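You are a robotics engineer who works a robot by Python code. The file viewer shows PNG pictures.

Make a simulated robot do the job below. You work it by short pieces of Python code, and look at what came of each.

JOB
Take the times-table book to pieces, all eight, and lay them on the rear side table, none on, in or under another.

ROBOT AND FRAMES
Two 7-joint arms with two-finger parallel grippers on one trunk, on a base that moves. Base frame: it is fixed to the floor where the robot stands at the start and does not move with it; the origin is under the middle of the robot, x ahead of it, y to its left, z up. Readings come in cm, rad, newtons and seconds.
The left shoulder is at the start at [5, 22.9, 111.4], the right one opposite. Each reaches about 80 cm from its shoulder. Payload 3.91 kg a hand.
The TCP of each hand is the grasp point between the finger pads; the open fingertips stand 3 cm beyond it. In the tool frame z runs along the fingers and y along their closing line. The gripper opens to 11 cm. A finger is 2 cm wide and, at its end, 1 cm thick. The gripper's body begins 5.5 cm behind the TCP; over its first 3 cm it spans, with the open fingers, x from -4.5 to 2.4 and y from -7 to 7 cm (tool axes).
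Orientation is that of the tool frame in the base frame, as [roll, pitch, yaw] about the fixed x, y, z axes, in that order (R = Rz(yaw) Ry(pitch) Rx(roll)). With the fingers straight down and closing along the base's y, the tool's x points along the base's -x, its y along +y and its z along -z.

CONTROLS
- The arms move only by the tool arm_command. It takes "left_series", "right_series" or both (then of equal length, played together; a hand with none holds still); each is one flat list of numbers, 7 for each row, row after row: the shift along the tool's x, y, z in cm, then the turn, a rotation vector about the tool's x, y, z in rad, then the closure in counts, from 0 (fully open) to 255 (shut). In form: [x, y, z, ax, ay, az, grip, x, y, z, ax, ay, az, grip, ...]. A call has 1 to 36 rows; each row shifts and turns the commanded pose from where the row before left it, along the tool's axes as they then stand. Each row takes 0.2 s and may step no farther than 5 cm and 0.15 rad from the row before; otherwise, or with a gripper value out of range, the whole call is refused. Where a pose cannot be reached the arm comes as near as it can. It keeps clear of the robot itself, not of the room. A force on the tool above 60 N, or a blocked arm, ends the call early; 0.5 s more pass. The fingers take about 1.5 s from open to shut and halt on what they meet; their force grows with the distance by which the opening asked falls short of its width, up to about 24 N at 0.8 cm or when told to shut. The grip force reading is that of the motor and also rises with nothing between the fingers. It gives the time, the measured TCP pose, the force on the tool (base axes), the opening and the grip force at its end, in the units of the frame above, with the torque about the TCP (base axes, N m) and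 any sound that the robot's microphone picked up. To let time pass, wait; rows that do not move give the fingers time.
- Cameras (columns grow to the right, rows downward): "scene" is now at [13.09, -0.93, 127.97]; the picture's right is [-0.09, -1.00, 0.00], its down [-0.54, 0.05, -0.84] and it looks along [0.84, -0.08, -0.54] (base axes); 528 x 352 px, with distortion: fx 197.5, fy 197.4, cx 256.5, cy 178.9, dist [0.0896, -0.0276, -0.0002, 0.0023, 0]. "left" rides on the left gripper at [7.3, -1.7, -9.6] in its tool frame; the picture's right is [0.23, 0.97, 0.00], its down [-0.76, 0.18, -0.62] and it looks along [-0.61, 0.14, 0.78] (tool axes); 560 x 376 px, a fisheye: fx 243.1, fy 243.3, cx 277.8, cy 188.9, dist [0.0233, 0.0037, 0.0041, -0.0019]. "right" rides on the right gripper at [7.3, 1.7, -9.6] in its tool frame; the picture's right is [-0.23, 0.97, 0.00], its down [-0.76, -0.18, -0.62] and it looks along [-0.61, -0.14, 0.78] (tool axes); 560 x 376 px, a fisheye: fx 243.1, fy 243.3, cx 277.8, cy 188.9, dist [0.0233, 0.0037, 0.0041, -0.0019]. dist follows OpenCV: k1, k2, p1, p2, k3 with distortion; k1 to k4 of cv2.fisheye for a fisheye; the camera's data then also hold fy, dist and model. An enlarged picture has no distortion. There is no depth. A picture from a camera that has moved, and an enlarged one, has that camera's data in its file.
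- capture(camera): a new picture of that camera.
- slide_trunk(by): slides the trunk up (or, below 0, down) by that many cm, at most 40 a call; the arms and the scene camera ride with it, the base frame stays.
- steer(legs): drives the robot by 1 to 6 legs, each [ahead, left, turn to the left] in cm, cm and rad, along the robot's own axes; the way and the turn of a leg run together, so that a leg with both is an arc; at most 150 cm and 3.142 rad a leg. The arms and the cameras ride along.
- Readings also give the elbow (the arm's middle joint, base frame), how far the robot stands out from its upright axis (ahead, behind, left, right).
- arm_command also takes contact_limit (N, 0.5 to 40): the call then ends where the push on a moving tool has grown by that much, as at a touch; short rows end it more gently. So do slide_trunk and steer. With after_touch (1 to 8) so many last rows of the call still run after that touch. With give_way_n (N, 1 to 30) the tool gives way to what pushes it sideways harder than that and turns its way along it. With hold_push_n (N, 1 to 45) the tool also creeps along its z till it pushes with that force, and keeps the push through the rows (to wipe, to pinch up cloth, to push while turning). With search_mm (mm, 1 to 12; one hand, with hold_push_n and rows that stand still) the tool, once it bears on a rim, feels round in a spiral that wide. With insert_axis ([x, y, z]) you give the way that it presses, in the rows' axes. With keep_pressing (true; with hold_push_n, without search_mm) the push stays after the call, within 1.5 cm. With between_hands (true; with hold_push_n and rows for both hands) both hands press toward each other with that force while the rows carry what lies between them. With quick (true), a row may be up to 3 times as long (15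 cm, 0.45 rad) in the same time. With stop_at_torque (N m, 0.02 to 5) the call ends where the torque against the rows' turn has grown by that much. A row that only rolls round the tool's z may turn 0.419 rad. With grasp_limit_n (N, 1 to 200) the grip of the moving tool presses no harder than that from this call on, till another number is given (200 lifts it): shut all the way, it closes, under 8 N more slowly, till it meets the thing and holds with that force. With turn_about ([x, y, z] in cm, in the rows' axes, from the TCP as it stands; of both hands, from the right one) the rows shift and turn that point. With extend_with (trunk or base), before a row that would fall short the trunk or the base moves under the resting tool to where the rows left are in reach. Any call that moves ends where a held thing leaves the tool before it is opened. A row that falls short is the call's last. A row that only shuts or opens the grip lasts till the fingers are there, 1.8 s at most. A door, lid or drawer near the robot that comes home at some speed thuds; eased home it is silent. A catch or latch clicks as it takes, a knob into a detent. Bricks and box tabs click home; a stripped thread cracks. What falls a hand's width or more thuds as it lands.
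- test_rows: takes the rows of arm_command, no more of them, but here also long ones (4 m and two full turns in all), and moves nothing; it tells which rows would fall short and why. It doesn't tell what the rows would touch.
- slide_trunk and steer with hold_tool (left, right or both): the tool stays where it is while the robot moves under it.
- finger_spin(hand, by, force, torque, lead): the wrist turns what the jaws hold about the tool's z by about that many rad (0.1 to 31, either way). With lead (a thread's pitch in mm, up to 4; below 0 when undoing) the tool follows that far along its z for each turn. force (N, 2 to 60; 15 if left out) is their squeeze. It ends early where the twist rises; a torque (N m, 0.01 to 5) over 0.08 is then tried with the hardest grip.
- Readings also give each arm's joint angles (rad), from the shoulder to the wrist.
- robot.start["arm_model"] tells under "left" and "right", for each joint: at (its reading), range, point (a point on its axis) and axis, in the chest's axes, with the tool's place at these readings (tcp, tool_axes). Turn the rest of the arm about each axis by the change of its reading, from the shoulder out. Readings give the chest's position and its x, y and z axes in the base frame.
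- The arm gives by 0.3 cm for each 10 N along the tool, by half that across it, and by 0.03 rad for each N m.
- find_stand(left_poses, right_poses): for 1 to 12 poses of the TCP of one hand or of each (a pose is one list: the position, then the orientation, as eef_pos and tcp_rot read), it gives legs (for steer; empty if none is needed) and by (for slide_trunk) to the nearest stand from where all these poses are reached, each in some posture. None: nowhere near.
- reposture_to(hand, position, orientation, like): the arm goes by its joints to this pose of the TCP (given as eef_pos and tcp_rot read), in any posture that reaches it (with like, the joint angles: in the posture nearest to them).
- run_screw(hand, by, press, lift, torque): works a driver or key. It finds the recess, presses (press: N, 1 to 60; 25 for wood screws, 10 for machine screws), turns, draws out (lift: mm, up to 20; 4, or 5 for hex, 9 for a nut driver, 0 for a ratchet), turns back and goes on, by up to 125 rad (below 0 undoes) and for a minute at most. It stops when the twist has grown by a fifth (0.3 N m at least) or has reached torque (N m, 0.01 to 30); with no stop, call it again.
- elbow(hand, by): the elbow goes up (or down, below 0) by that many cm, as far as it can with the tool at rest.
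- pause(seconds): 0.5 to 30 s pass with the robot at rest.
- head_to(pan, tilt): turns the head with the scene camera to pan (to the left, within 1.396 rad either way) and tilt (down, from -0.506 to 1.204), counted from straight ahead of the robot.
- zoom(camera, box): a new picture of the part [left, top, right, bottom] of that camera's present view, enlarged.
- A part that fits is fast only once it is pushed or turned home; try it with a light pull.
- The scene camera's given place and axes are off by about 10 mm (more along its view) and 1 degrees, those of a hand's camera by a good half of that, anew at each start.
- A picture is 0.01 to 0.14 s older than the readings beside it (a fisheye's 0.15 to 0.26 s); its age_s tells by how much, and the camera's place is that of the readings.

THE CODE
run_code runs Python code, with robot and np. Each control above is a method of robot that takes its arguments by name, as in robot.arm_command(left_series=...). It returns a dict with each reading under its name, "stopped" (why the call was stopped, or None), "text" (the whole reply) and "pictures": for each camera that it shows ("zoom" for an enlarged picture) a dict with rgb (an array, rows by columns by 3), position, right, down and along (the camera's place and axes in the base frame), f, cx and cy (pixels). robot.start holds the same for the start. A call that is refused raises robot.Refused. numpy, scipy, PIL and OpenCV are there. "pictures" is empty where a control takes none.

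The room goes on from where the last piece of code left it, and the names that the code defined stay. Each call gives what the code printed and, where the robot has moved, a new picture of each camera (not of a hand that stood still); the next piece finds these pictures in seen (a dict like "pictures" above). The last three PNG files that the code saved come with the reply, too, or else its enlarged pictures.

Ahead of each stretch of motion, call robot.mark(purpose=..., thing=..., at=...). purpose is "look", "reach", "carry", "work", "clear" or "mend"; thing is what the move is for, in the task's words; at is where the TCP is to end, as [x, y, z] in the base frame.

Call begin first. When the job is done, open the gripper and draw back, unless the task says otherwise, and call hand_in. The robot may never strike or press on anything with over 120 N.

Request:
begin()

```text
The code runs in /workdir/runs/start0.
time: 0.0
left_eef_pos: [46.56, 23.83, 104.34]
left_tcp_rot: [3.141, -0.002, -3.141]
left_wrist_force: [0.0, 0.2, -0.6]
left_wrist_torque: [-0.02, -0.02, -0.03]
left_grip_width: 11.01
left_gripper_force: 0.0
left_joint angles: [1.499, 0.792, -1.084, 1.698, -1.566, 2.011, -2.246]
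left_elbow: [27.74, 43.61, 110.65]
right_eef_pos: [49.82, -23.2, 107.84]
right_tcp_rot: [-3.141, 0.002, -3.141]
right_wrist_force: [0.3, 0.6, -0.5]
right_wrist_torque: [0.02, 0.02, 0.0]
right_grip_width: 10.97
right_gripper_force: 0.1
right_joint angles: [1.651, 0.703, -1.19, 1.496, -1.538, 2.005, -2.33]
right_elbow: [29.88, -41.66, 114.09]
trunk travel left (down, up): [-33.4, 16.9]
robot x, y, heading: [-0.16, 0.01, -0.0]
stands out: [54.7, 29.5, 51.0, 48.7]
chest position: [0.02, 0.0, 111.41]
chest axes: [[1.0, 0.0, 0.0], [0.0, 1.0, 0.0], [0.0, 0.0, 1.0]]
head pan, tilt: [-0.091, 0.567]
at 0 s; pictures: scene, right, left
```

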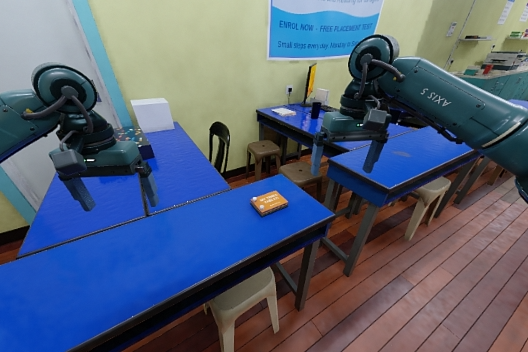

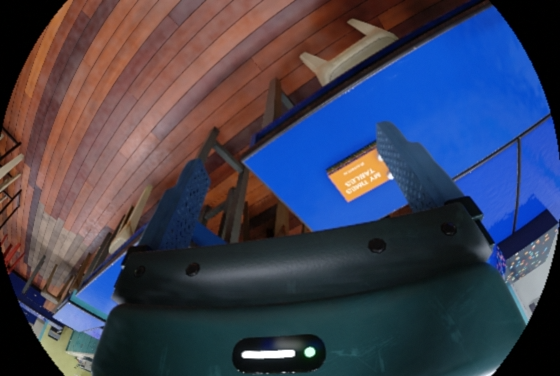

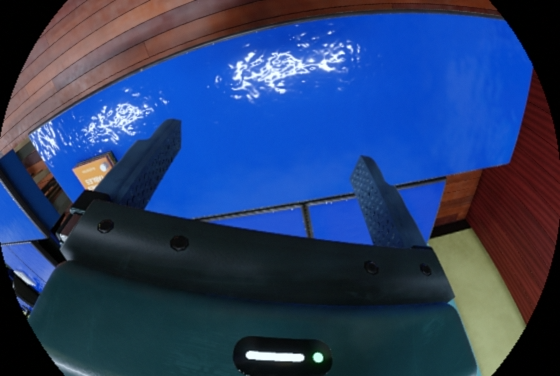

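```python
r=robot.zoom(camera="scene", box=[235,178,305,228])
r=robot.zoom(camera="right", box=[310,125,410,215])
print(robot.start.keys())
print(robot.start['arm_model'])
for k,v in robot.start['pictures'].items(): print(k,{a:b for a,b in v.items() if a!='rgb'})
print({a:b for a,b in r['pictures']['zoom'].items() if a!='rgb'}, r['pictures']['zoom']['rgb'].shape)
```

```text
dict_keys(['stopped', 'text', 'time', 'left_eef_pos', 'left_tcp_rot', 'left_wrist_force', 'left_wrist_torque', 'left_grip_width', 'left_gripper_force', 'left_joint angles', 'left_elbow', 'right_eef_pos', 'right_tcp_rot', 'right_wrist_force', 'right_wrist_torque', 'right_grip_width', 'right_gripper_force', 'right_joint angles', 'right_elbow', 'trunk travel left (down, up)', 'robot x, y, heading', 'stands out', 'chest position', 'chest axes', 'head pan, tilt', 'pictures', 'arm_model'])
{'left': {'at': [1.50011, 0.79186, -1.08402, 1.69733, -1.56626, 2.00992, -2.24694], 'range': [[-1.15192, 2.96706], [-0.40143, 2.56563], [-2.56563, 2.56563], [0.03491, 2.51327], [-2.86234, 2.86234], [-2.00713, 2.00713], [-3.00197, 3.00197]], 'point': [[5.0, 16.46, 0.0], [5.0, 22.9, 0.0], [11.52, 29.52, -0.46], [28.05, 43.72, -0.7], [35.04, 38.2, 3.39], [46.6, 23.8, 12.07], [46.6, 23.8, 6.57]], 'axis': [[0.0, -1.0, 0.0], [0.0707, 0.0, 0.9975], [-0.7008, -0.7116, 0.0497], [0.2696, -0.3287, -0.9051], [-0.5667, 0.7058, -0.4251], [0.7798, 0.6261, -0.0001], [0.0001, 0.0, 1.0]], 'slides': [False, False, False, False, False, False, False], 'tcp': [46.6, 23.8, -6.93], 'tool_axes': [[-1.0, -0.0004, 0.0001], [-0.0004, 1.0, 0.0], [-0.0001, 0.0, -1.0]]}, 'right': {'at': [1.65073, 0.70337, -1.19031, 1.49592, -1.53851, 2.00608, -2.32984], 'range': [[-1.15192, 2.96706], [-0.40143, 2.56563], [-2.56563, 2.56563], [0.03491, 2.51327], [-2.86234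, 2.86234], [-2.00713, 2.00713], [-3.00197, 3.00197]], 'point': [[5.0, -16.46, 0.0], [5.0, -22.9, 0.0], [12.07, -28.92, 0.57], [29.7, -41.54, 2.73], [37.13, -36.62, 6.83], [49.86, -23.2, 15.43], [49.86, -23.2, 9.93]], 'axis': [[0.0, -1.0, 0.0], [0.0799, 0.0, -0.9968], [0.7602, -0.6468, 0.0609], [-0.3137, -0.2833, 0.9063], [0.6242, 0.6577, 0.4216], [-0.7253, 0.6885, -0.0002], [0.0001, -0.0002, -1.0]], 'slides': [False, False, False, False, False, False, False], 'tcp': [49.86, -23.2, -3.57], 'tool_axes': [[-1.0, 0.0004, -0.0001], [0.0004, 1.0, -0.0002], [0.0001, -0.0002, -1.0]]}}
scene {'position': array([ 13.09,  -0.93, 127.97]), 'right': array([-0.0906, -0.9959,  0.    ]), 'down': array([-0.5352,  0.0487, -0.8433]), 'along': array([ 0.8399, -0.0764, -0.5374]), 'f': 197.5, 'cx': 256.5, 'cy': 178.9, 'fy': 197.4, 'dist': array([ 0.0896, -0.0276, -0.0002,  0.0023,  0.    ]), 'model': 'radial', 'age_s': 0.026}
right {'position': array([ 42.55, -21.39, 117.28]), 'right': array([ 0.2274,  0.9738, -0.0018]), 'down': array([ 0.762 , -0.1768,  0.623 ]), 'along': array([ 0.6063, -0.143 , -0.7822]), 'f': 243.1, 'cx': 277.8, 'cy': 188.9, 'fy': 243.3, 'dist': array([ 0.0233,  0.0037,  0.0041, -0.0019]), 'model': 'fisheye', 'age_s': 0.176}
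left {'position': array([ 39.25,  22.1 , 113.85]), 'right': array([-2.283e-01,  9.736e-01, -4.000e-04]), 'down': array([0.7612, 0.1788, 0.6234]), 'along': array([ 0.6071,  0.142 , -0.7819]), 'f': 243.1, 'cx': 277.8, 'cy': 188.9, 'fy': 243.3, 'dist': array([ 0.0233,  0.0037,  0.0041, -0.0019]), 'model': 'fisheye', 'age_s': 0.183}
{'position': array([ 42.55, -21.39, 117.28]), 'right': array([ 0.2274,  0.9738, -0.0018]), 'down': array([ 0.762 , -0.1768,  0.623 ]), 'along': array([ 0.6063, -0.143 , -0.7822]), 'f': 1165.6, 'cx': -155.8, 'cy': 383.5, 'age_s': 0.176} (560, 560, 3)
at 0 s; pictures: 002_zoom.png, 003_zoom.png
```

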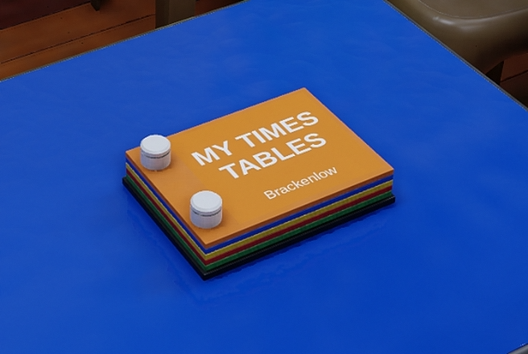

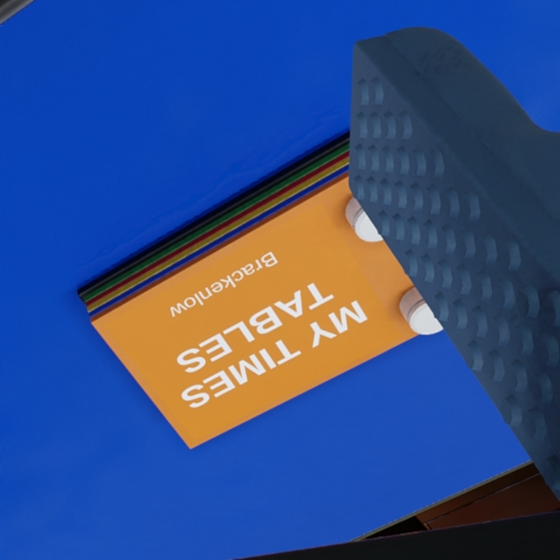

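```python
from PIL import Image
import cv2
r=robot.zoom(camera="scene", box=[248,190,276,218])
z0=r['pictures']['zoom']
print({a:b for a,b in z0.items() if a!='rgb'})
Image.fromarray(z0['rgb']).save('z0.png')
P0=robot.start['pictures']
Z0s=robot.zoom(camera="scene", box=[235,178,305,228])['pictures']['zoom']
Z0r=robot.zoom(camera="right", box=[310,125,410,215])['pictures']['zoom']
Z0l=robot.zoom(camera="left", box=[60,135,130,205])['pictures']['zoom']
robot.mark(purpose="look", thing="rear side table", at=robot.start['right_eef_pos'])
r=robot.head_to(pan=-1.39, tilt=0.45)
print(r['text'])
HR=robot.capture(camera='scene')['pictures']['scene']
Image.fromarray(HR['rgb']).resize((1056,704),Image.LANCZOS).save('hr.png')
Image.fromarray(Z0l['rgb']).save('z0l.png')
```

```text
{'position': array([ 13.09,  -0.93, 127.97]), 'right': array([-0.0906, -0.9959,  0.    ]), 'down': array([-0.5352,  0.0487, -0.8433]), 'along': array([ 0.8399, -0.0764, -0.5374]), 'f': 2511.1, 'cx': 194.3, 'cy': -141.4, 'age_s': 0.026}
time: 1.9
left_eef_pos: [46.56, 23.83, 104.34]
left_tcp_rot: [3.141, -0.002, -3.141]
left_wrist_force: [0.2, 0.1, 0.0]
left_wrist_torque: [0.02, 0.02, -0.02]
left_grip_width: 11.01
left_gripper_force: 0.0
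left_joint angles: [1.499, 0.792, -1.084, 1.698, -1.566, 2.011, -2.246]
left_elbow: [27.74, 43.61, 110.65]
right_eef_pos: [49.82, -23.2, 107.84]
right_tcp_rot: [-3.141, 0.002, -3.141]
right_wrist_force: [0.3, -0.3, 0.3]
right_wrist_torque: [0.01, 0.05, 0.01]
right_grip_width: 10.97
right_gripper_force: 0.0
right_joint angles: [1.651, 0.703, -1.19, 1.496, -1.539, 2.005, -2.33]
right_elbow: [29.88, -41.66, 114.09]
trunk travel left (down, up): [-33.4, 16.9]
robot x, y, heading: [-0.16, 0.01, -0.0]
stands out: [54.7, 29.5, 51.0, 48.7]
chest position: [0.02, 0.0, 111.41]
chest axes: [[1.0, 0.0, 0.0], [0.0, 1.0, 0.0], [0.0, 0.0, 1.0]]
head pan, tilt: [-1.391, 0.45]
at 2 s; pictures: scene, z0.png, hr.png, z0l.png
```

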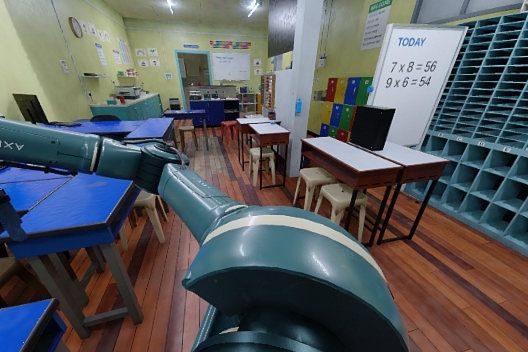

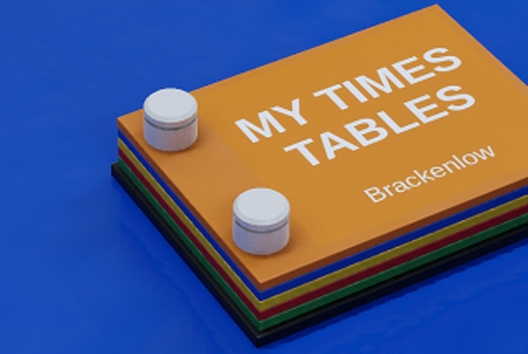

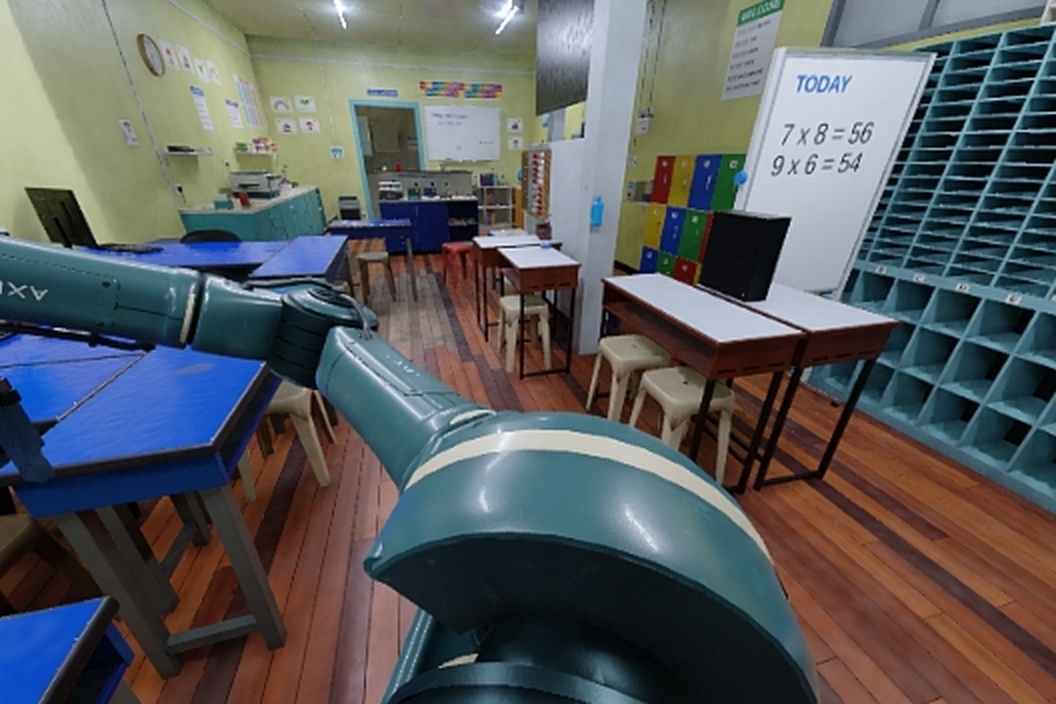

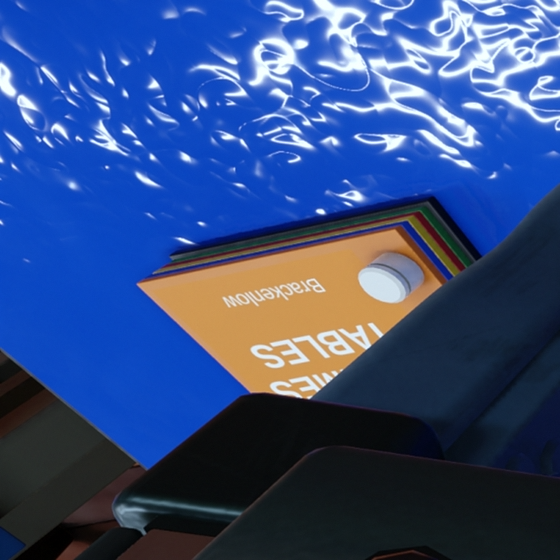

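```python
r=robot.head_to(pan=1.39, tilt=0.45)
HL=robot.capture(camera='scene')['pictures']['scene']
Image.fromarray(HL['rgb']).resize((1056,704),Image.LANCZOS).save('hl.png')
Image.fromarray(P0['scene']['rgb']).resize((1056,704),Image.LANCZOS).save('h0.png')
```

```text
at 5 s; pictures: scene, hl.png, h0.png
```

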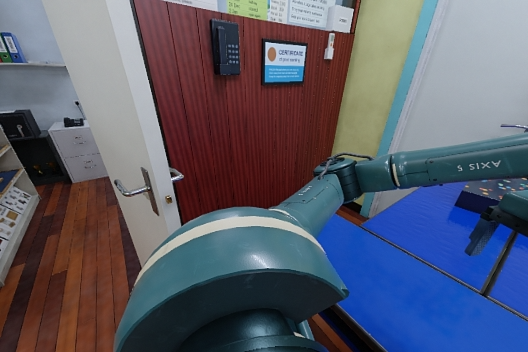

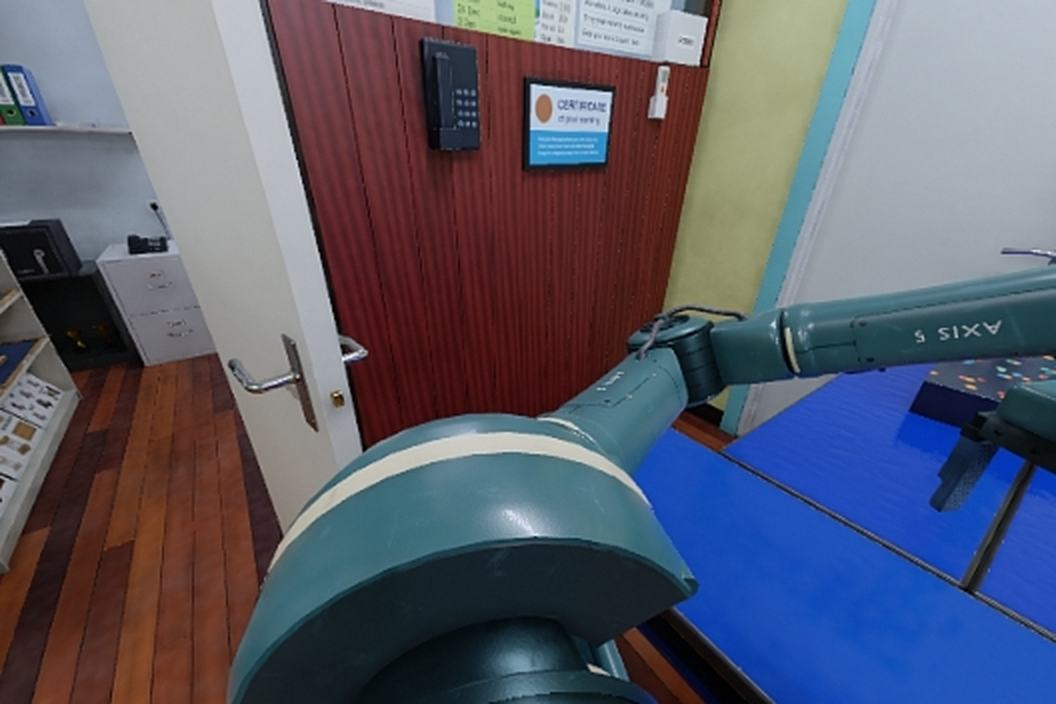

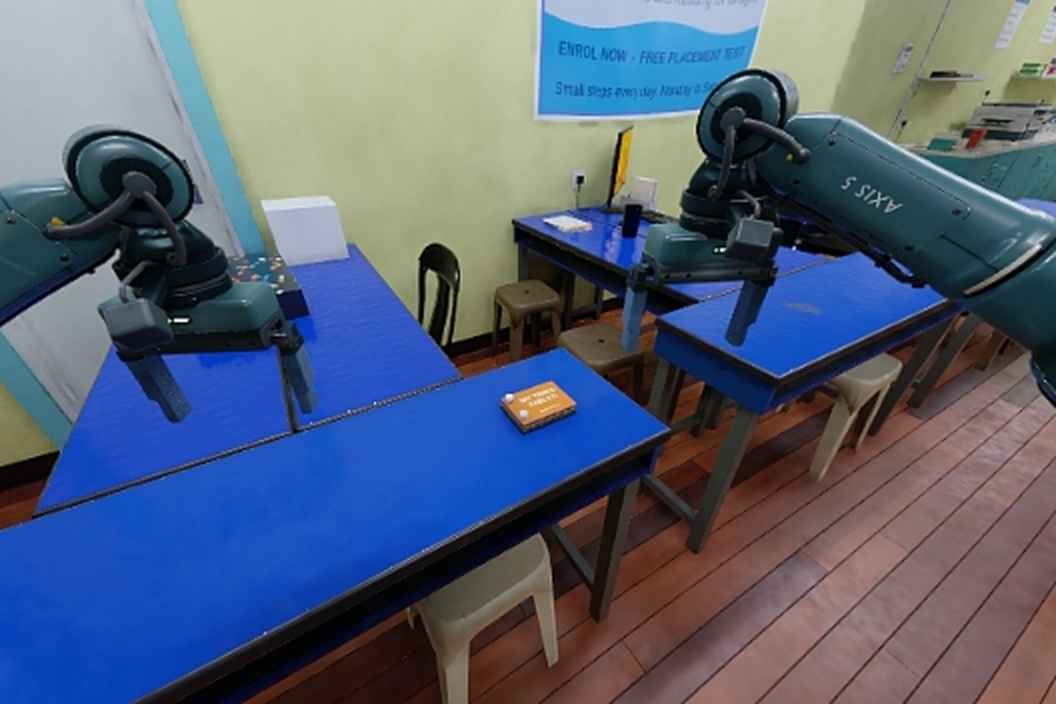

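```python
import numpy as np, cv2
from scipy.spatial.transform import Rotation as Rot
np.set_printoptions(precision=3,suppress=True,linewidth=160)
def ray(p,u,v):
    f=p['f'];fy=p.get('fy',f)
    K=np.array([[f,0,p['cx']],[0,fy,p['cy']],[0,0,1.]])
    pt=np.array([[[u,v]]],float)
    m=p.get('model')
    if m=='fisheye': x,y=cv2.fisheye.undistortPoints(pt,K,np.array(p['dist'],float))[0,0]
    elif m=='radial': x,y=cv2.undistortPointsIter(pt,K,np.array(p['dist'],float),None,None,(3,100,1e-9))[0,0]
    else: x,y=(u-p['cx'])/f,(v-p['cy'])/fy
    d=p['right']*x+p['down']*y+p['along']
    return np.array(p['position'],float),d/np.linalg.norm(d)
def proj(p,X):
    X=np.atleast_2d(np.array(X,float))-p['position']
    c=np.stack([X@p['right'],X@p['down'],X@p['along']],1)
    f=p['f'];fy=p.get('fy',f);m=p.get('model')
    if m=='fisheye':
        rr=np.hypot(c[:,0],c[:,1]);th=np.arctan2(rr,c[:,2]);k=p['dist']
        td=th*(1+k[0]*th**2+k[1]*th**4+k[2]*th**6+k[3]*th**8)
        x=c[:,0]/np.maximum(rr,1e-9)*td;y=c[:,1]/np.maximum(rr,1e-9)*td
    else:
        x=c[:,0]/c[:,2];y=c[:,1]/c[:,2]
        if m=='radial':
            k1,k2,p1,p2,k3=p['dist'];r2=x*x+y*y;g=1+k1*r2+k2*r2**2+k3*r2**3
            x,y=x*g+2*p1*x*y+p2*(r2+2*x*x),y*g+p1*(r2+2*y*y)+2*p2*x*y
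    return np.stack([f*x+p['cx'],fy*y+p['cy']],1)
def tri(obs):
    A=np.zeros((3,3));b=np.zeros(3);R=[ray(*o) for o in obs]
    for o,d in R:
        M=np.eye(3)-np.outer(d,d);A+=M;b+=M@o
    X=np.linalg.solve(A,b)
    return X,[round(float(np.linalg.norm(np.cross(X-o,d))),2) for o,d in R]
def onz(p,u,v,z):
    o,d=ray(p,u,v);return o+d*(z-o[2])/d[2]
print(tri([(Z0s,394,170),(Z0r,91,321),(Z0l,137,284)]))
print(tri([(Z0r,91,321),(Z0l,137,284)]))
print(tri([(Z0s,305,88),(Z0r,191,448)]))
print(tri([(Z0s,208,245),(Z0l,397,228)]))
print(tri([(Z0s,206,201),(Z0l,381,285)]))
```

```text
(array([ 72.193, -18.208,  78.247]), [0.71, 0.38, 0.38])
(array([ 72.16 , -17.882,  78.006]), [0.06, 0.06])
(array([ 77.689, -14.663,  80.587]), [0.02, 0.02])
(array([68.156, -7.899, 77.171]), [0.46, 0.46])
(array([69.941, -7.996, 78.71 ]), [0.42, 0.42])
at 5 s; pictures: none, as the robot has not moved
```

```python
def topview(p,z,x0,x1,y0,y1,s):
    # image: up = +x, left = +y
    xs=np.arange(x1,x0,-1/s);ys=np.arange(y1,y0,-1/s)
    X,Y=np.meshgrid(xs,ys,indexing='ij')
    P=np.stack([X.ravel(),Y.ravel(),np.full(X.size,z)],1)
    uv=proj(p,P);c=(P-p['position'])@p['along']/np.linalg.norm(P-p['position'],axis=1)
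    uv[c<(0.52 if p.get('model')=='radial' else 0.1)]=-100
    return cv2.remap(p['rgb'],uv[:,0].reshape(X.shape).astype('f'),uv[:,1].reshape(X.shape).astype('f'),cv2.INTER_CUBIC)
def grid(im,x0,x1,y0,y1,s,st):
    im=im.copy()
    for x in np.arange(np.ceil(x0/st)*st,x1,st):
        r=int((x1-x)*s);cv2.line(im,(0,r),(im.shape[1],r),(255,255,0),1);cv2.putText(im,'%g'%x,(2,r-2),0,.4,(255,255,255))
    for y in np.arange(np.ceil(y0/st)*st,y1,st):
        c=int((y1-y)*s);cv2.line(im,(c,0),(c,im.shape[0]),(255,255,0),1);cv2.putText(im,'%g'%y,(c+2,12),0,.4,(255,255,255))
    return im
B=(-300,250,-550,200,1.6)
ims=[topview(p,75,*B) for p in (P0['scene'],HR,HL)]
m=ims[0].copy()
for i in ims[1:]:
    k=m.sum(2)==0;m[k]=i[k]
Image.fromarray(grid(m,*B,50)).save('map.png')
for n,(u,v) in dict(nr=(334.5,214.5),fr=(281,174),n2=(70,350),f2=(20,258),j=(147,215),j2=(231,189)).items(): print(n,onz(P0['scene'],u,v,75))
for n,(u,v) in dict(fl=(125,152),nl=(208,245),nr=(394,170),fr=(305,88)).items(): print(n,onz(Z0s,u,v,78))
```

```text
nr [ 67.824 -35.942  75.   ]
fr [ 99.434 -21.529  75.   ]
n2 [34.133 35.785 75.   ]
f2 [58.997 64.992 75.   ]
j [74.165 35.435 75.   ]
j2 [88.3   4.05 75.  ]
fl [76.043 -4.158 78.   ]
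nl [67.901 -7.969 78.   ]
nr [ 73.076 -19.015  78.   ]
fr [ 81.244 -15.407  78.   ]
at 5 s; pictures: map.png
```

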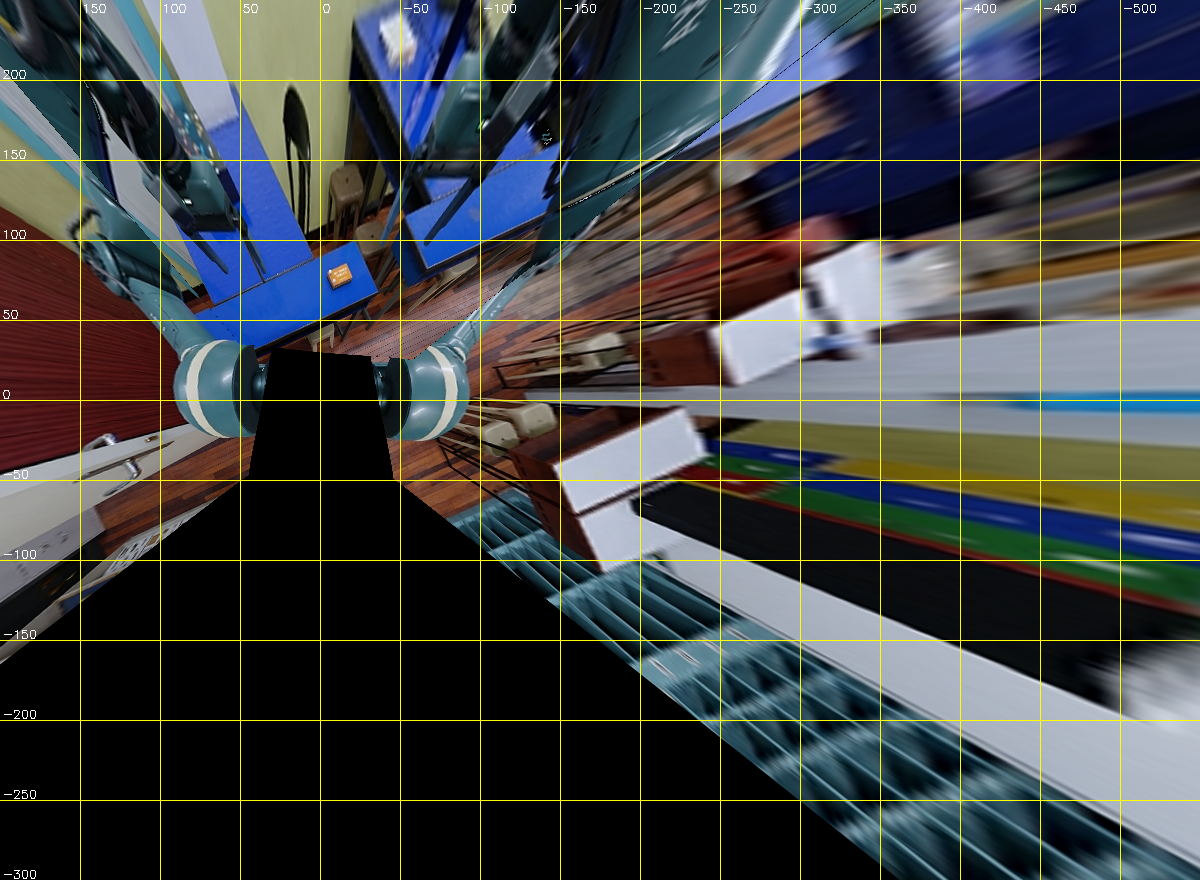

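```python
TH=0.437
U=np.array([np.cos(TH),np.sin(TH),0]);V=np.array([-np.sin(TH),np.cos(TH),0]);Z=np.array([0,0,1.])
def uv(P): P=np.array(P,float);return np.array([P@U,P@V,P[2]])
def W(u,v,z): return u*U+v*V+z*Z
s=P0['scene']
print('stool foot',uv(onz(s,276,333,0)),'table foot',uv(onz(s,299,310,0)))
print('stool top',uv(onz(s,274,278,44)),uv(onz(s,222,315,44)))
for n,(u,v) in dict(nr=(334.5,214.5),fr=(281,174),n2=(70,350),f2=(20,258)).items(): print(n,uv(onz(s,u,v,75)))
print(tri([(s,334.5,214.5),(P0['right'],243,159)]))
for n,(u,v) in dict(fl=(125,152),nl=(208,245),nr=(394,170),fr=(305,88)).items(): print(n,uv(onz(Z0s,u,v,78)))
AM=robot.start['arm_model']
def fk(h,q,full=False):
    m=AM[h];T=np.eye(4);pts=[]
    for i in range(7):
        a=np.array(m['axis'][i],float);a/=np.linalg.norm(a);p=np.array(m['point'][i],float)
        pts.append(T[:3,:3]@p+T[:3,3])
        R=Rot.from_rotvec(a*(q[i]-m['at'][i])).as_matrix();A=np.eye(4);A[:3,:3]=R;A[:3,3]=p-R@p;T=T@A
    P=T[:3,:3]@np.array(m['tcp'])+T[:3,3];R=T[:3,:3]@np.array(m['tool_axes']).T
    return (P,R,np.array(pts)) if full else (P,R)
from scipy.optimize import least_squares
def ik(h,P,R,q0):
    lo,hi=np.array(AM[h]['range']).T
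    q0=np.clip(q0,lo+1e-3,hi-1e-3)
    def f(q):
        p,r=fk(h,q);return np.r_[p-P,30*Rot.from_matrix(r@R.T).as_rotvec(),0.1*(q-q0)]
    o=least_squares(f,q0,bounds=(lo,hi));return o.x,np.linalg.norm(o.fun[:6])
def Rxz(x,z):
    z=np.array(z,float);z/=np.linalg.norm(z);x=np.array(x,float);x=x-z*(x@z);x/=np.linalg.norm(x);return np.stack([x,np.cross(z,x),z],1)
for cz in (111.4,120):
  for su in (8,14):
    sv=-33
    print('chest',cz,'su',su)
    for h,p,x,z in [('left',(60,-37.5,81),(0,1,0),(0,0,-1)),('left',(60,-37.5,81),(-1,1,0),(0,0,-1)),('left',(62.7,-42,81),(0,1,0),(0,0,-1)),('left',(62.7,-42,92),(0,1,0),(0,0,-1)),('left',(71,-26,78),(0,1,0),(0,0,-1)),('left',(55,6,78),(0,1,0),(0,0,-1)),('left',(62.7,-42,81),(0,-1,0),(0,0,-1)),('right',(62.7,-44,80),(0,-1,0),(0,1,-1)),('right',(62.7,-44,80),(0,1,0),(0,1,-1)),('right',(62.7,-44,80),(-1,0,0),(0,1,-1)),('right',(62.7,-42,81),(0,-1,0),(0,0,-1))]:
        q,e=ik(h,np.array(p)-[su,sv,cz],Rxz(x,z),np.array(AM[h]['at']));print(h,p,x,z,q,round(e,2))
```

```text
stool foot [ 47.997 -39.516   0.   ] table foot [ 50.246 -57.388   0.   ]
stool top [ 51.756 -38.667  44.   ] [ 50.034 -13.846  44.   ]
nr [ 46.239 -61.269  75.   ]
fr [ 80.978 -61.589  75.   ]
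n2 [46.07  17.976 75.   ]
f2 [80.959 33.915 75.   ]
(array([ 63.757, -33.164,  79.035]), [0.15, 0.15])
fl [ 67.137 -35.95   78.   ]
nl [ 58.148 -35.957  78.   ]
nr [ 58.161 -48.155  78.   ]
fr [ 67.089 -48.343  78.   ]
chest 111.4 su 8
left (60, -37.5, 81) (0, 1, 0) (0, 0, -1) [ 1.768 -0.042 -2.243  1.509 -1.571  0.872 -3.002] 10.05
left (60, -37.5, 81) (-1, 1, 0) (0, 0, -1) [ 1.268 -0.033 -1.449  0.99  -1.896  1.512 -2.913] 0.0
left (62.7, -42, 81) (0, 1, 0) (0, 0, -1) [ 1.72  -0.13  -2.205  1.364 -1.571  0.898 -3.002] 11.91
left (62.7, -42, 92) (0, 1, 0) (0, 0, -1) [ 1.774 -0.02  -1.891  1.444 -1.571  1.214 -3.002] 12.9
left (71, -26, 78) (0, 1, 0) (0, 0, -1) [ 1.795  0.048 -2.566  1.445 -1.701  0.536 -3.002] 15.19
left (55, 6, 78) (0, 1, 0) (0, 0, -1) [ 1.751  0.863 -2.566  1.909 -2.334  0.765 -3.002] 15.99
left (62.7, -42, 81) (0, -1, 0) (0, 0, -1) [ 1.283 -0.324 -1.35   0.491 -1.973  1.474 -0.767] 0.0
right (62.7, -44, 80) (0, -1, 0) (0, 1, -1) [ 1.684  0.379 -2.566  1.18  -2.862 -0.748 -2.028] 1.44
right (62.7, -44, 80) (0, 1, 0) (0, 1, -1) [ 0.984  0.564 -1.122  1.183 -1.324  1.138 -1.244] 0.0
right (62.7, -44, 80) (-1, 0, 0) (0, 1, -1) [ 0.934  0.541 -1.023  1.183 -1.401  1.187 -2.803] 0.0
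right (62.7, -42, 81) (0, -1, 0) (0, 0, -1) [ 1.935  0.108 -2.566  1.7   -1.648  0.573 -3.002] 11.31
chest 111.4 su 14
left (60, -37.5, 81) (0, 1, 0) (0, 0, -1) [ 1.741 -0.006 -2.159  1.604 -1.571  0.967 -3.002] 6.71
left (60, -37.5, 81) (-1, 1, 0) (0, 0, -1) [ 1.225  0.073 -1.468  1.322 -1.923  1.558 -2.694] 0.0
left (62.7, -42, 81) (0, 1, 0) (0, 0, -1) [ 1.696 -0.104 -2.121  1.452 -1.571  0.995 -3.002] 8.52
left (62.7, -42, 92) (0, 1, 0) (0, 0, -1) [ 1.722  0.    -1.783  1.525 -1.571  1.338 -3.002] 9.31
left (71, -26, 78) (0, 1, 0) (0, 0, -1) [ 1.843  0.054 -2.566  1.573 -1.66   0.555 -3.002] 12.02
left (55, 6, 78) (0, 1, 0) (0, 0, -1) [ 1.755  0.934 -2.566  2.06  -2.343  0.884 -3.002] 14.73
left (62.7, -42, 81) (0, -1, 0) (0, 0, -1) [ 1.149 -0.141 -1.283  1.012 -2.107  1.622 -0.493] 0.0
right (62.7, -44, 80) (0, -1, 0) (0, 1, -1) [ 1.755  0.496 -2.566  1.502 -2.862 -0.543 -2.108] 1.79
right (62.7, -44, 80) (0, 1, 0) (0, 1, -1) [ 0.927  0.734 -1.188  1.505 -1.34   1.014 -1.106] 0.0
right (62.7, -44, 80) (-1, 0, 0) (0, 1, -1) [ 0.85   0.707 -1.068  1.504 -1.416  1.079 -2.662] 0.0
right (62.7, -42, 81) (0, -1, 0) (0, 0, -1) [ 1.982  0.115 -2.566  1.827 -1.608  0.579 -3.002] 8.27
chest 120 su 8
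left (60, -37.5, 81) (0, 1, 0) (0, 0, -1) [ 1.658 -0.158 -2.452  1.372 -1.571  0.665 -3.002] 9.56
left (60, -37.5, 81) (-1, 1, 0) (0, 0, -1) [ 1.159 -0.11  -1.549  0.778 -1.912  1.33  -3.002] 0.0
left (62.7, -42, 81) (0, 1, 0) (0, 0, -1) [ 1.607 -0.228 -2.408  1.237 -1.571  0.706 -3.002] 11.65
left (62.7, -42, 92) (0, 1, 0) (0, 0, -1) [ 1.74  -0.103 -2.142  1.39  -1.571  0.96  -3.002] 12.08
left (71, -26, 78) (0, 1, 0) (0, 0, -1) [ 1.593  0.035 -2.566  1.281 -1.8    0.505 -3.002] 14.77
left (55, 6, 78) (0, 1, 0) (0, 0, -1) [ 1.528  0.838 -2.566  1.665 -2.482  0.514 -3.002] 13.33
left (62.7, -42, 81) (0, -1, 0) (0, 0, -1) [ 1.185 -0.401 -1.566  0.271 -1.824  1.253 -0.86 ] 1.18
right (62.7, -44, 80) (0, -1, 0) (0, 1, -1) [ 1.457  0.289 -2.566  0.925 -2.851 -0.795 -2.088] 0.0
right (62.7, -44, 80) (0, 1, 0) (0, 1, -1) [ 0.877  0.438 -1.094  0.925 -1.336  1.096 -1.468] 0.0
right (62.7, -44, 80) (-1, 0, 0) (0, 1, -1) [ 0.775  0.384 -0.837  0.948 -1.569  1.201 -3.002] 0.31
right (62.7, -42, 81) (0, -1, 0) (0, 0, -1) [ 1.717  0.097 -2.566  1.537 -1.755  0.556 -3.002] 10.35
chest 120 su 14
left (60, -37.5, 81) (0, 1, 0) (0, 0, -1) [ 1.65  -0.134 -2.386  1.465 -1.571  0.739 -3.002] 6.28
left (60, -37.5, 81) (-1, 1, 0) (0, 0, -1) [ 1.101  0.029 -1.545  1.16  -2.011  1.398 -2.763] 0.0
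left (62.7, -42, 81) (0, 1, 0) (0, 0, -1) [ 1.598 -0.211 -2.34   1.323 -1.571  0.784 -3.002] 8.31
left (62.7, -42, 92) (0, 1, 0) (0, 0, -1) [ 1.711 -0.076 -2.053  1.477 -1.571  1.063 -3.002] 8.66
left (71, -26, 78) (0, 1, 0) (0, 0, -1) [ 1.627  0.043 -2.566  1.402 -1.766  0.535 -3.002] 11.46
left (55, 6, 78) (0, 1, 0) (0, 0, -1) [ 1.521  0.921 -2.566  1.809 -2.521  0.612 -3.002] 11.86
left (62.7, -42, 81) (0, -1, 0) (0, 0, -1) [ 1.041 -0.2   -1.352  0.806 -2.166  1.433 -0.581] 0.0
right (62.7, -44, 80) (0, -1, 0) (0, 1, -1) [ 1.544  0.414 -2.566  1.289 -2.836 -0.577 -2.194] 0.0
right (62.7, -44, 80) (0, 1, 0) (0, 1, -1) [ 0.79   0.624 -1.168  1.289 -1.355  0.962 -1.309] 0.0
right (62.7, -44, 80) (-1, 0, 0) (0, 1, -1) [ 0.735  0.602 -1.067  1.289 -1.429  1.013 -2.869] 0.0
right (62.7, -42, 81) (0, -1, 0) (0, 0, -1) [ 1.747  0.108 -2.566  1.656 -1.725  0.575 -3.002] 7.17
at 5 s; pictures: none, as the robot has not moved
```

```python
robot.mark(purpose="look", thing="times-table book", at=robot.start['left_eef_pos'])
r=robot.head_to(pan=0.0, tilt=0.9)
S1=robot.capture(camera='scene')['pictures']['scene']
Image.fromarray(S1['rgb']).resize((1056,704),Image.LANCZOS).save('s1.png')
print({a:b for a,b in S1.items() if a!='rgb'})
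```

```text
{'position': array([ 11.43,   0.02, 124.84]), 'right': array([ 0.002, -1.   ,  0.   ]), 'down': array([-0.783, -0.002, -0.623]), 'along': array([ 0.623,  0.001, -0.783]), 'f': 197.5, 'cx': 256.5, 'cy': 178.9, 'fy': 197.4, 'dist': array([ 0.09 , -0.028, -0.   ,  0.002,  0.   ]), 'model': 'radial', 'age_s': 0.028}
at 7 s; pictures: scene, s1.png
```

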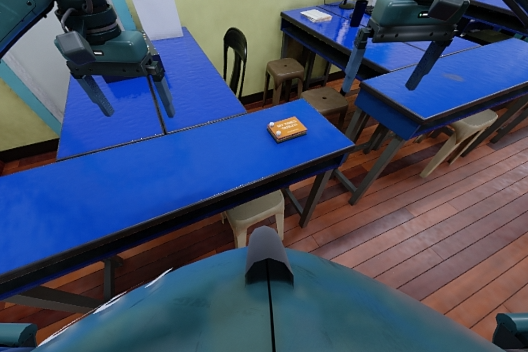

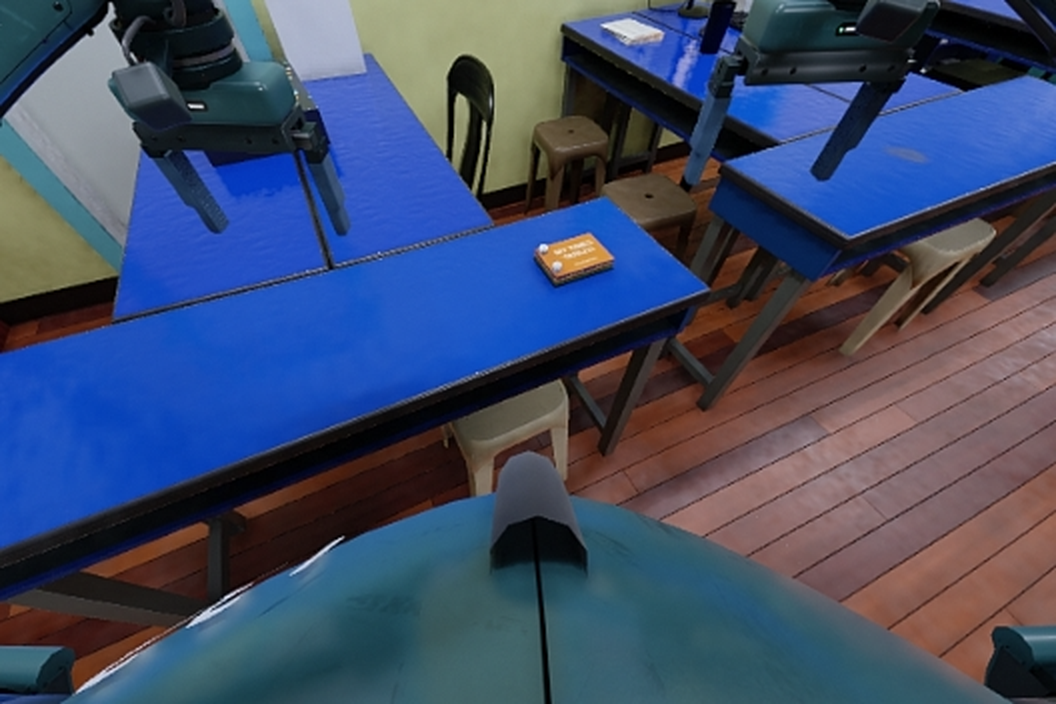

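```python
tgt=W(13,-35,0)[:2]-np.array([-0.16,0.01])
a=TH/2
v=np.array([[np.cos(a),np.sin(a)],[-np.sin(a),np.cos(a)]])@tgt/(np.sin(a)/a)
print(v)
robot.mark(purpose="reach", thing="times-table book", at=list(W(13+46.7,-35+23.8,104.3)))
ST=robot.steer(legs=[[float(v[0]),float(v[1]),TH]])
print(ST['text'])
print(uv(list(ST['robot x, y, heading'][:2])+[0]))
S2=robot.capture(camera='scene')['pictures']['scene']
c=proj(S2,W(62.7,-42,77.5))[0];print(c)
Z2=robot.zoom(camera='scene',box=[c[0]-36,c[1]-24,c[0]+36,c[1]+24])['pictures']['zoom']
c=proj(S2,W(62,-38,78))[0]
Z2b=robot.zoom(camera='scene',box=[c[0]-21,c[1]-14,c[0]+21,c[1]+14])['pictures']['zoom']
```

```text
[ 20.595 -31.646]
time: 10.0
left_eef_pos: [58.55, 15.06, 104.45]
left_tcp_rot: [-3.141, 0.0, -2.709]
left_wrist_force: [-0.6, -0.4, -0.6]
left_wrist_torque: [0.01, -0.01, 0.02]
left_grip_width: 11.01
left_gripper_force: 0.0
left_joint angles: [1.499, 0.792, -1.084, 1.696, -1.566, 2.011, -2.246]
left_elbow: [33.5, 25.43, 110.63]
right_eef_pos: [81.14, -26.24, 107.84]
right_tcp_rot: [3.141, 0.0, -2.711]
right_wrist_force: [-0.3, 0.2, 0.5]
right_wrist_torque: [0.03, -0.02, 0.03]
right_grip_width: 10.97
right_gripper_force: 0.1
right_joint angles: [1.651, 0.703, -1.19, 1.496, -1.538, 2.005, -2.33]
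right_elbow: [70.1, -51.13, 114.15]
trunk travel left (down, up): [-33.4, 16.9]
robot x, y, heading: [26.43, -26.06, 0.431]
stands out: [54.7, 29.5, 51.0, 48.7]
chest position: [26.06, -25.92, 111.4]
chest axes: [[0.9087, 0.4176, 0.0002], [-0.4176, 0.9087, -0.0004], [-0.0003, 0.0002, 1.0]]
head pan, tilt: [0.002, 0.899]
[ 12.917 -34.797   0.   ]
[279.626 176.567]
at 10 s; pictures: scene, right, left, 019_zoom.png, 020_zoom.png
```

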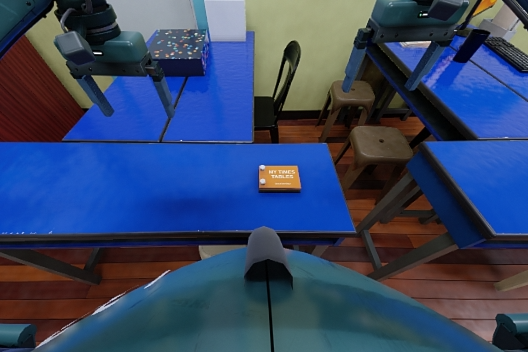

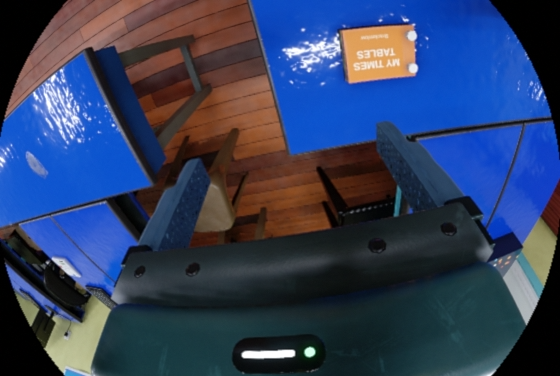

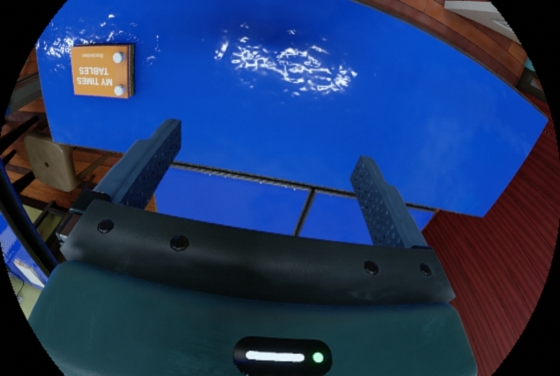

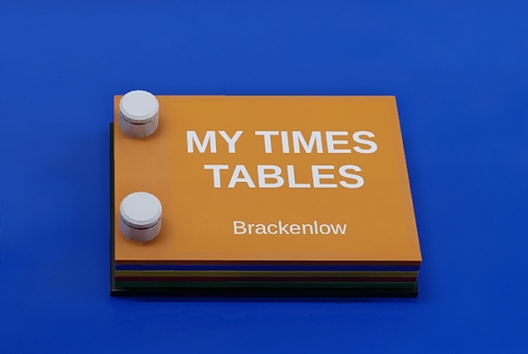

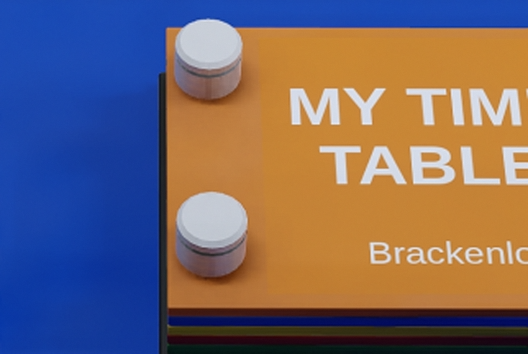

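```python
A2=dict(seen)
Z2r=robot.zoom(camera='right',box=[328,8,424,104])['pictures']['zoom']
Z2l=robot.zoom(camera='left',box=[62,30,146,114])['pictures']['zoom']
def show(p,name,k=2,box=None):
    im=Image.fromarray(p['rgb'] if isinstance(p,dict) else p)
    if box: im=im.crop(box)
    im.resize((int(im.width*k),int(im.height*k)),Image.BICUBIC).save(name)
show(Z2,'a.png');show(Z2r,'b.png');show(Z2l,'c.png')
```

```text
at 10 s; pictures: a.png, b.png, c.png
```

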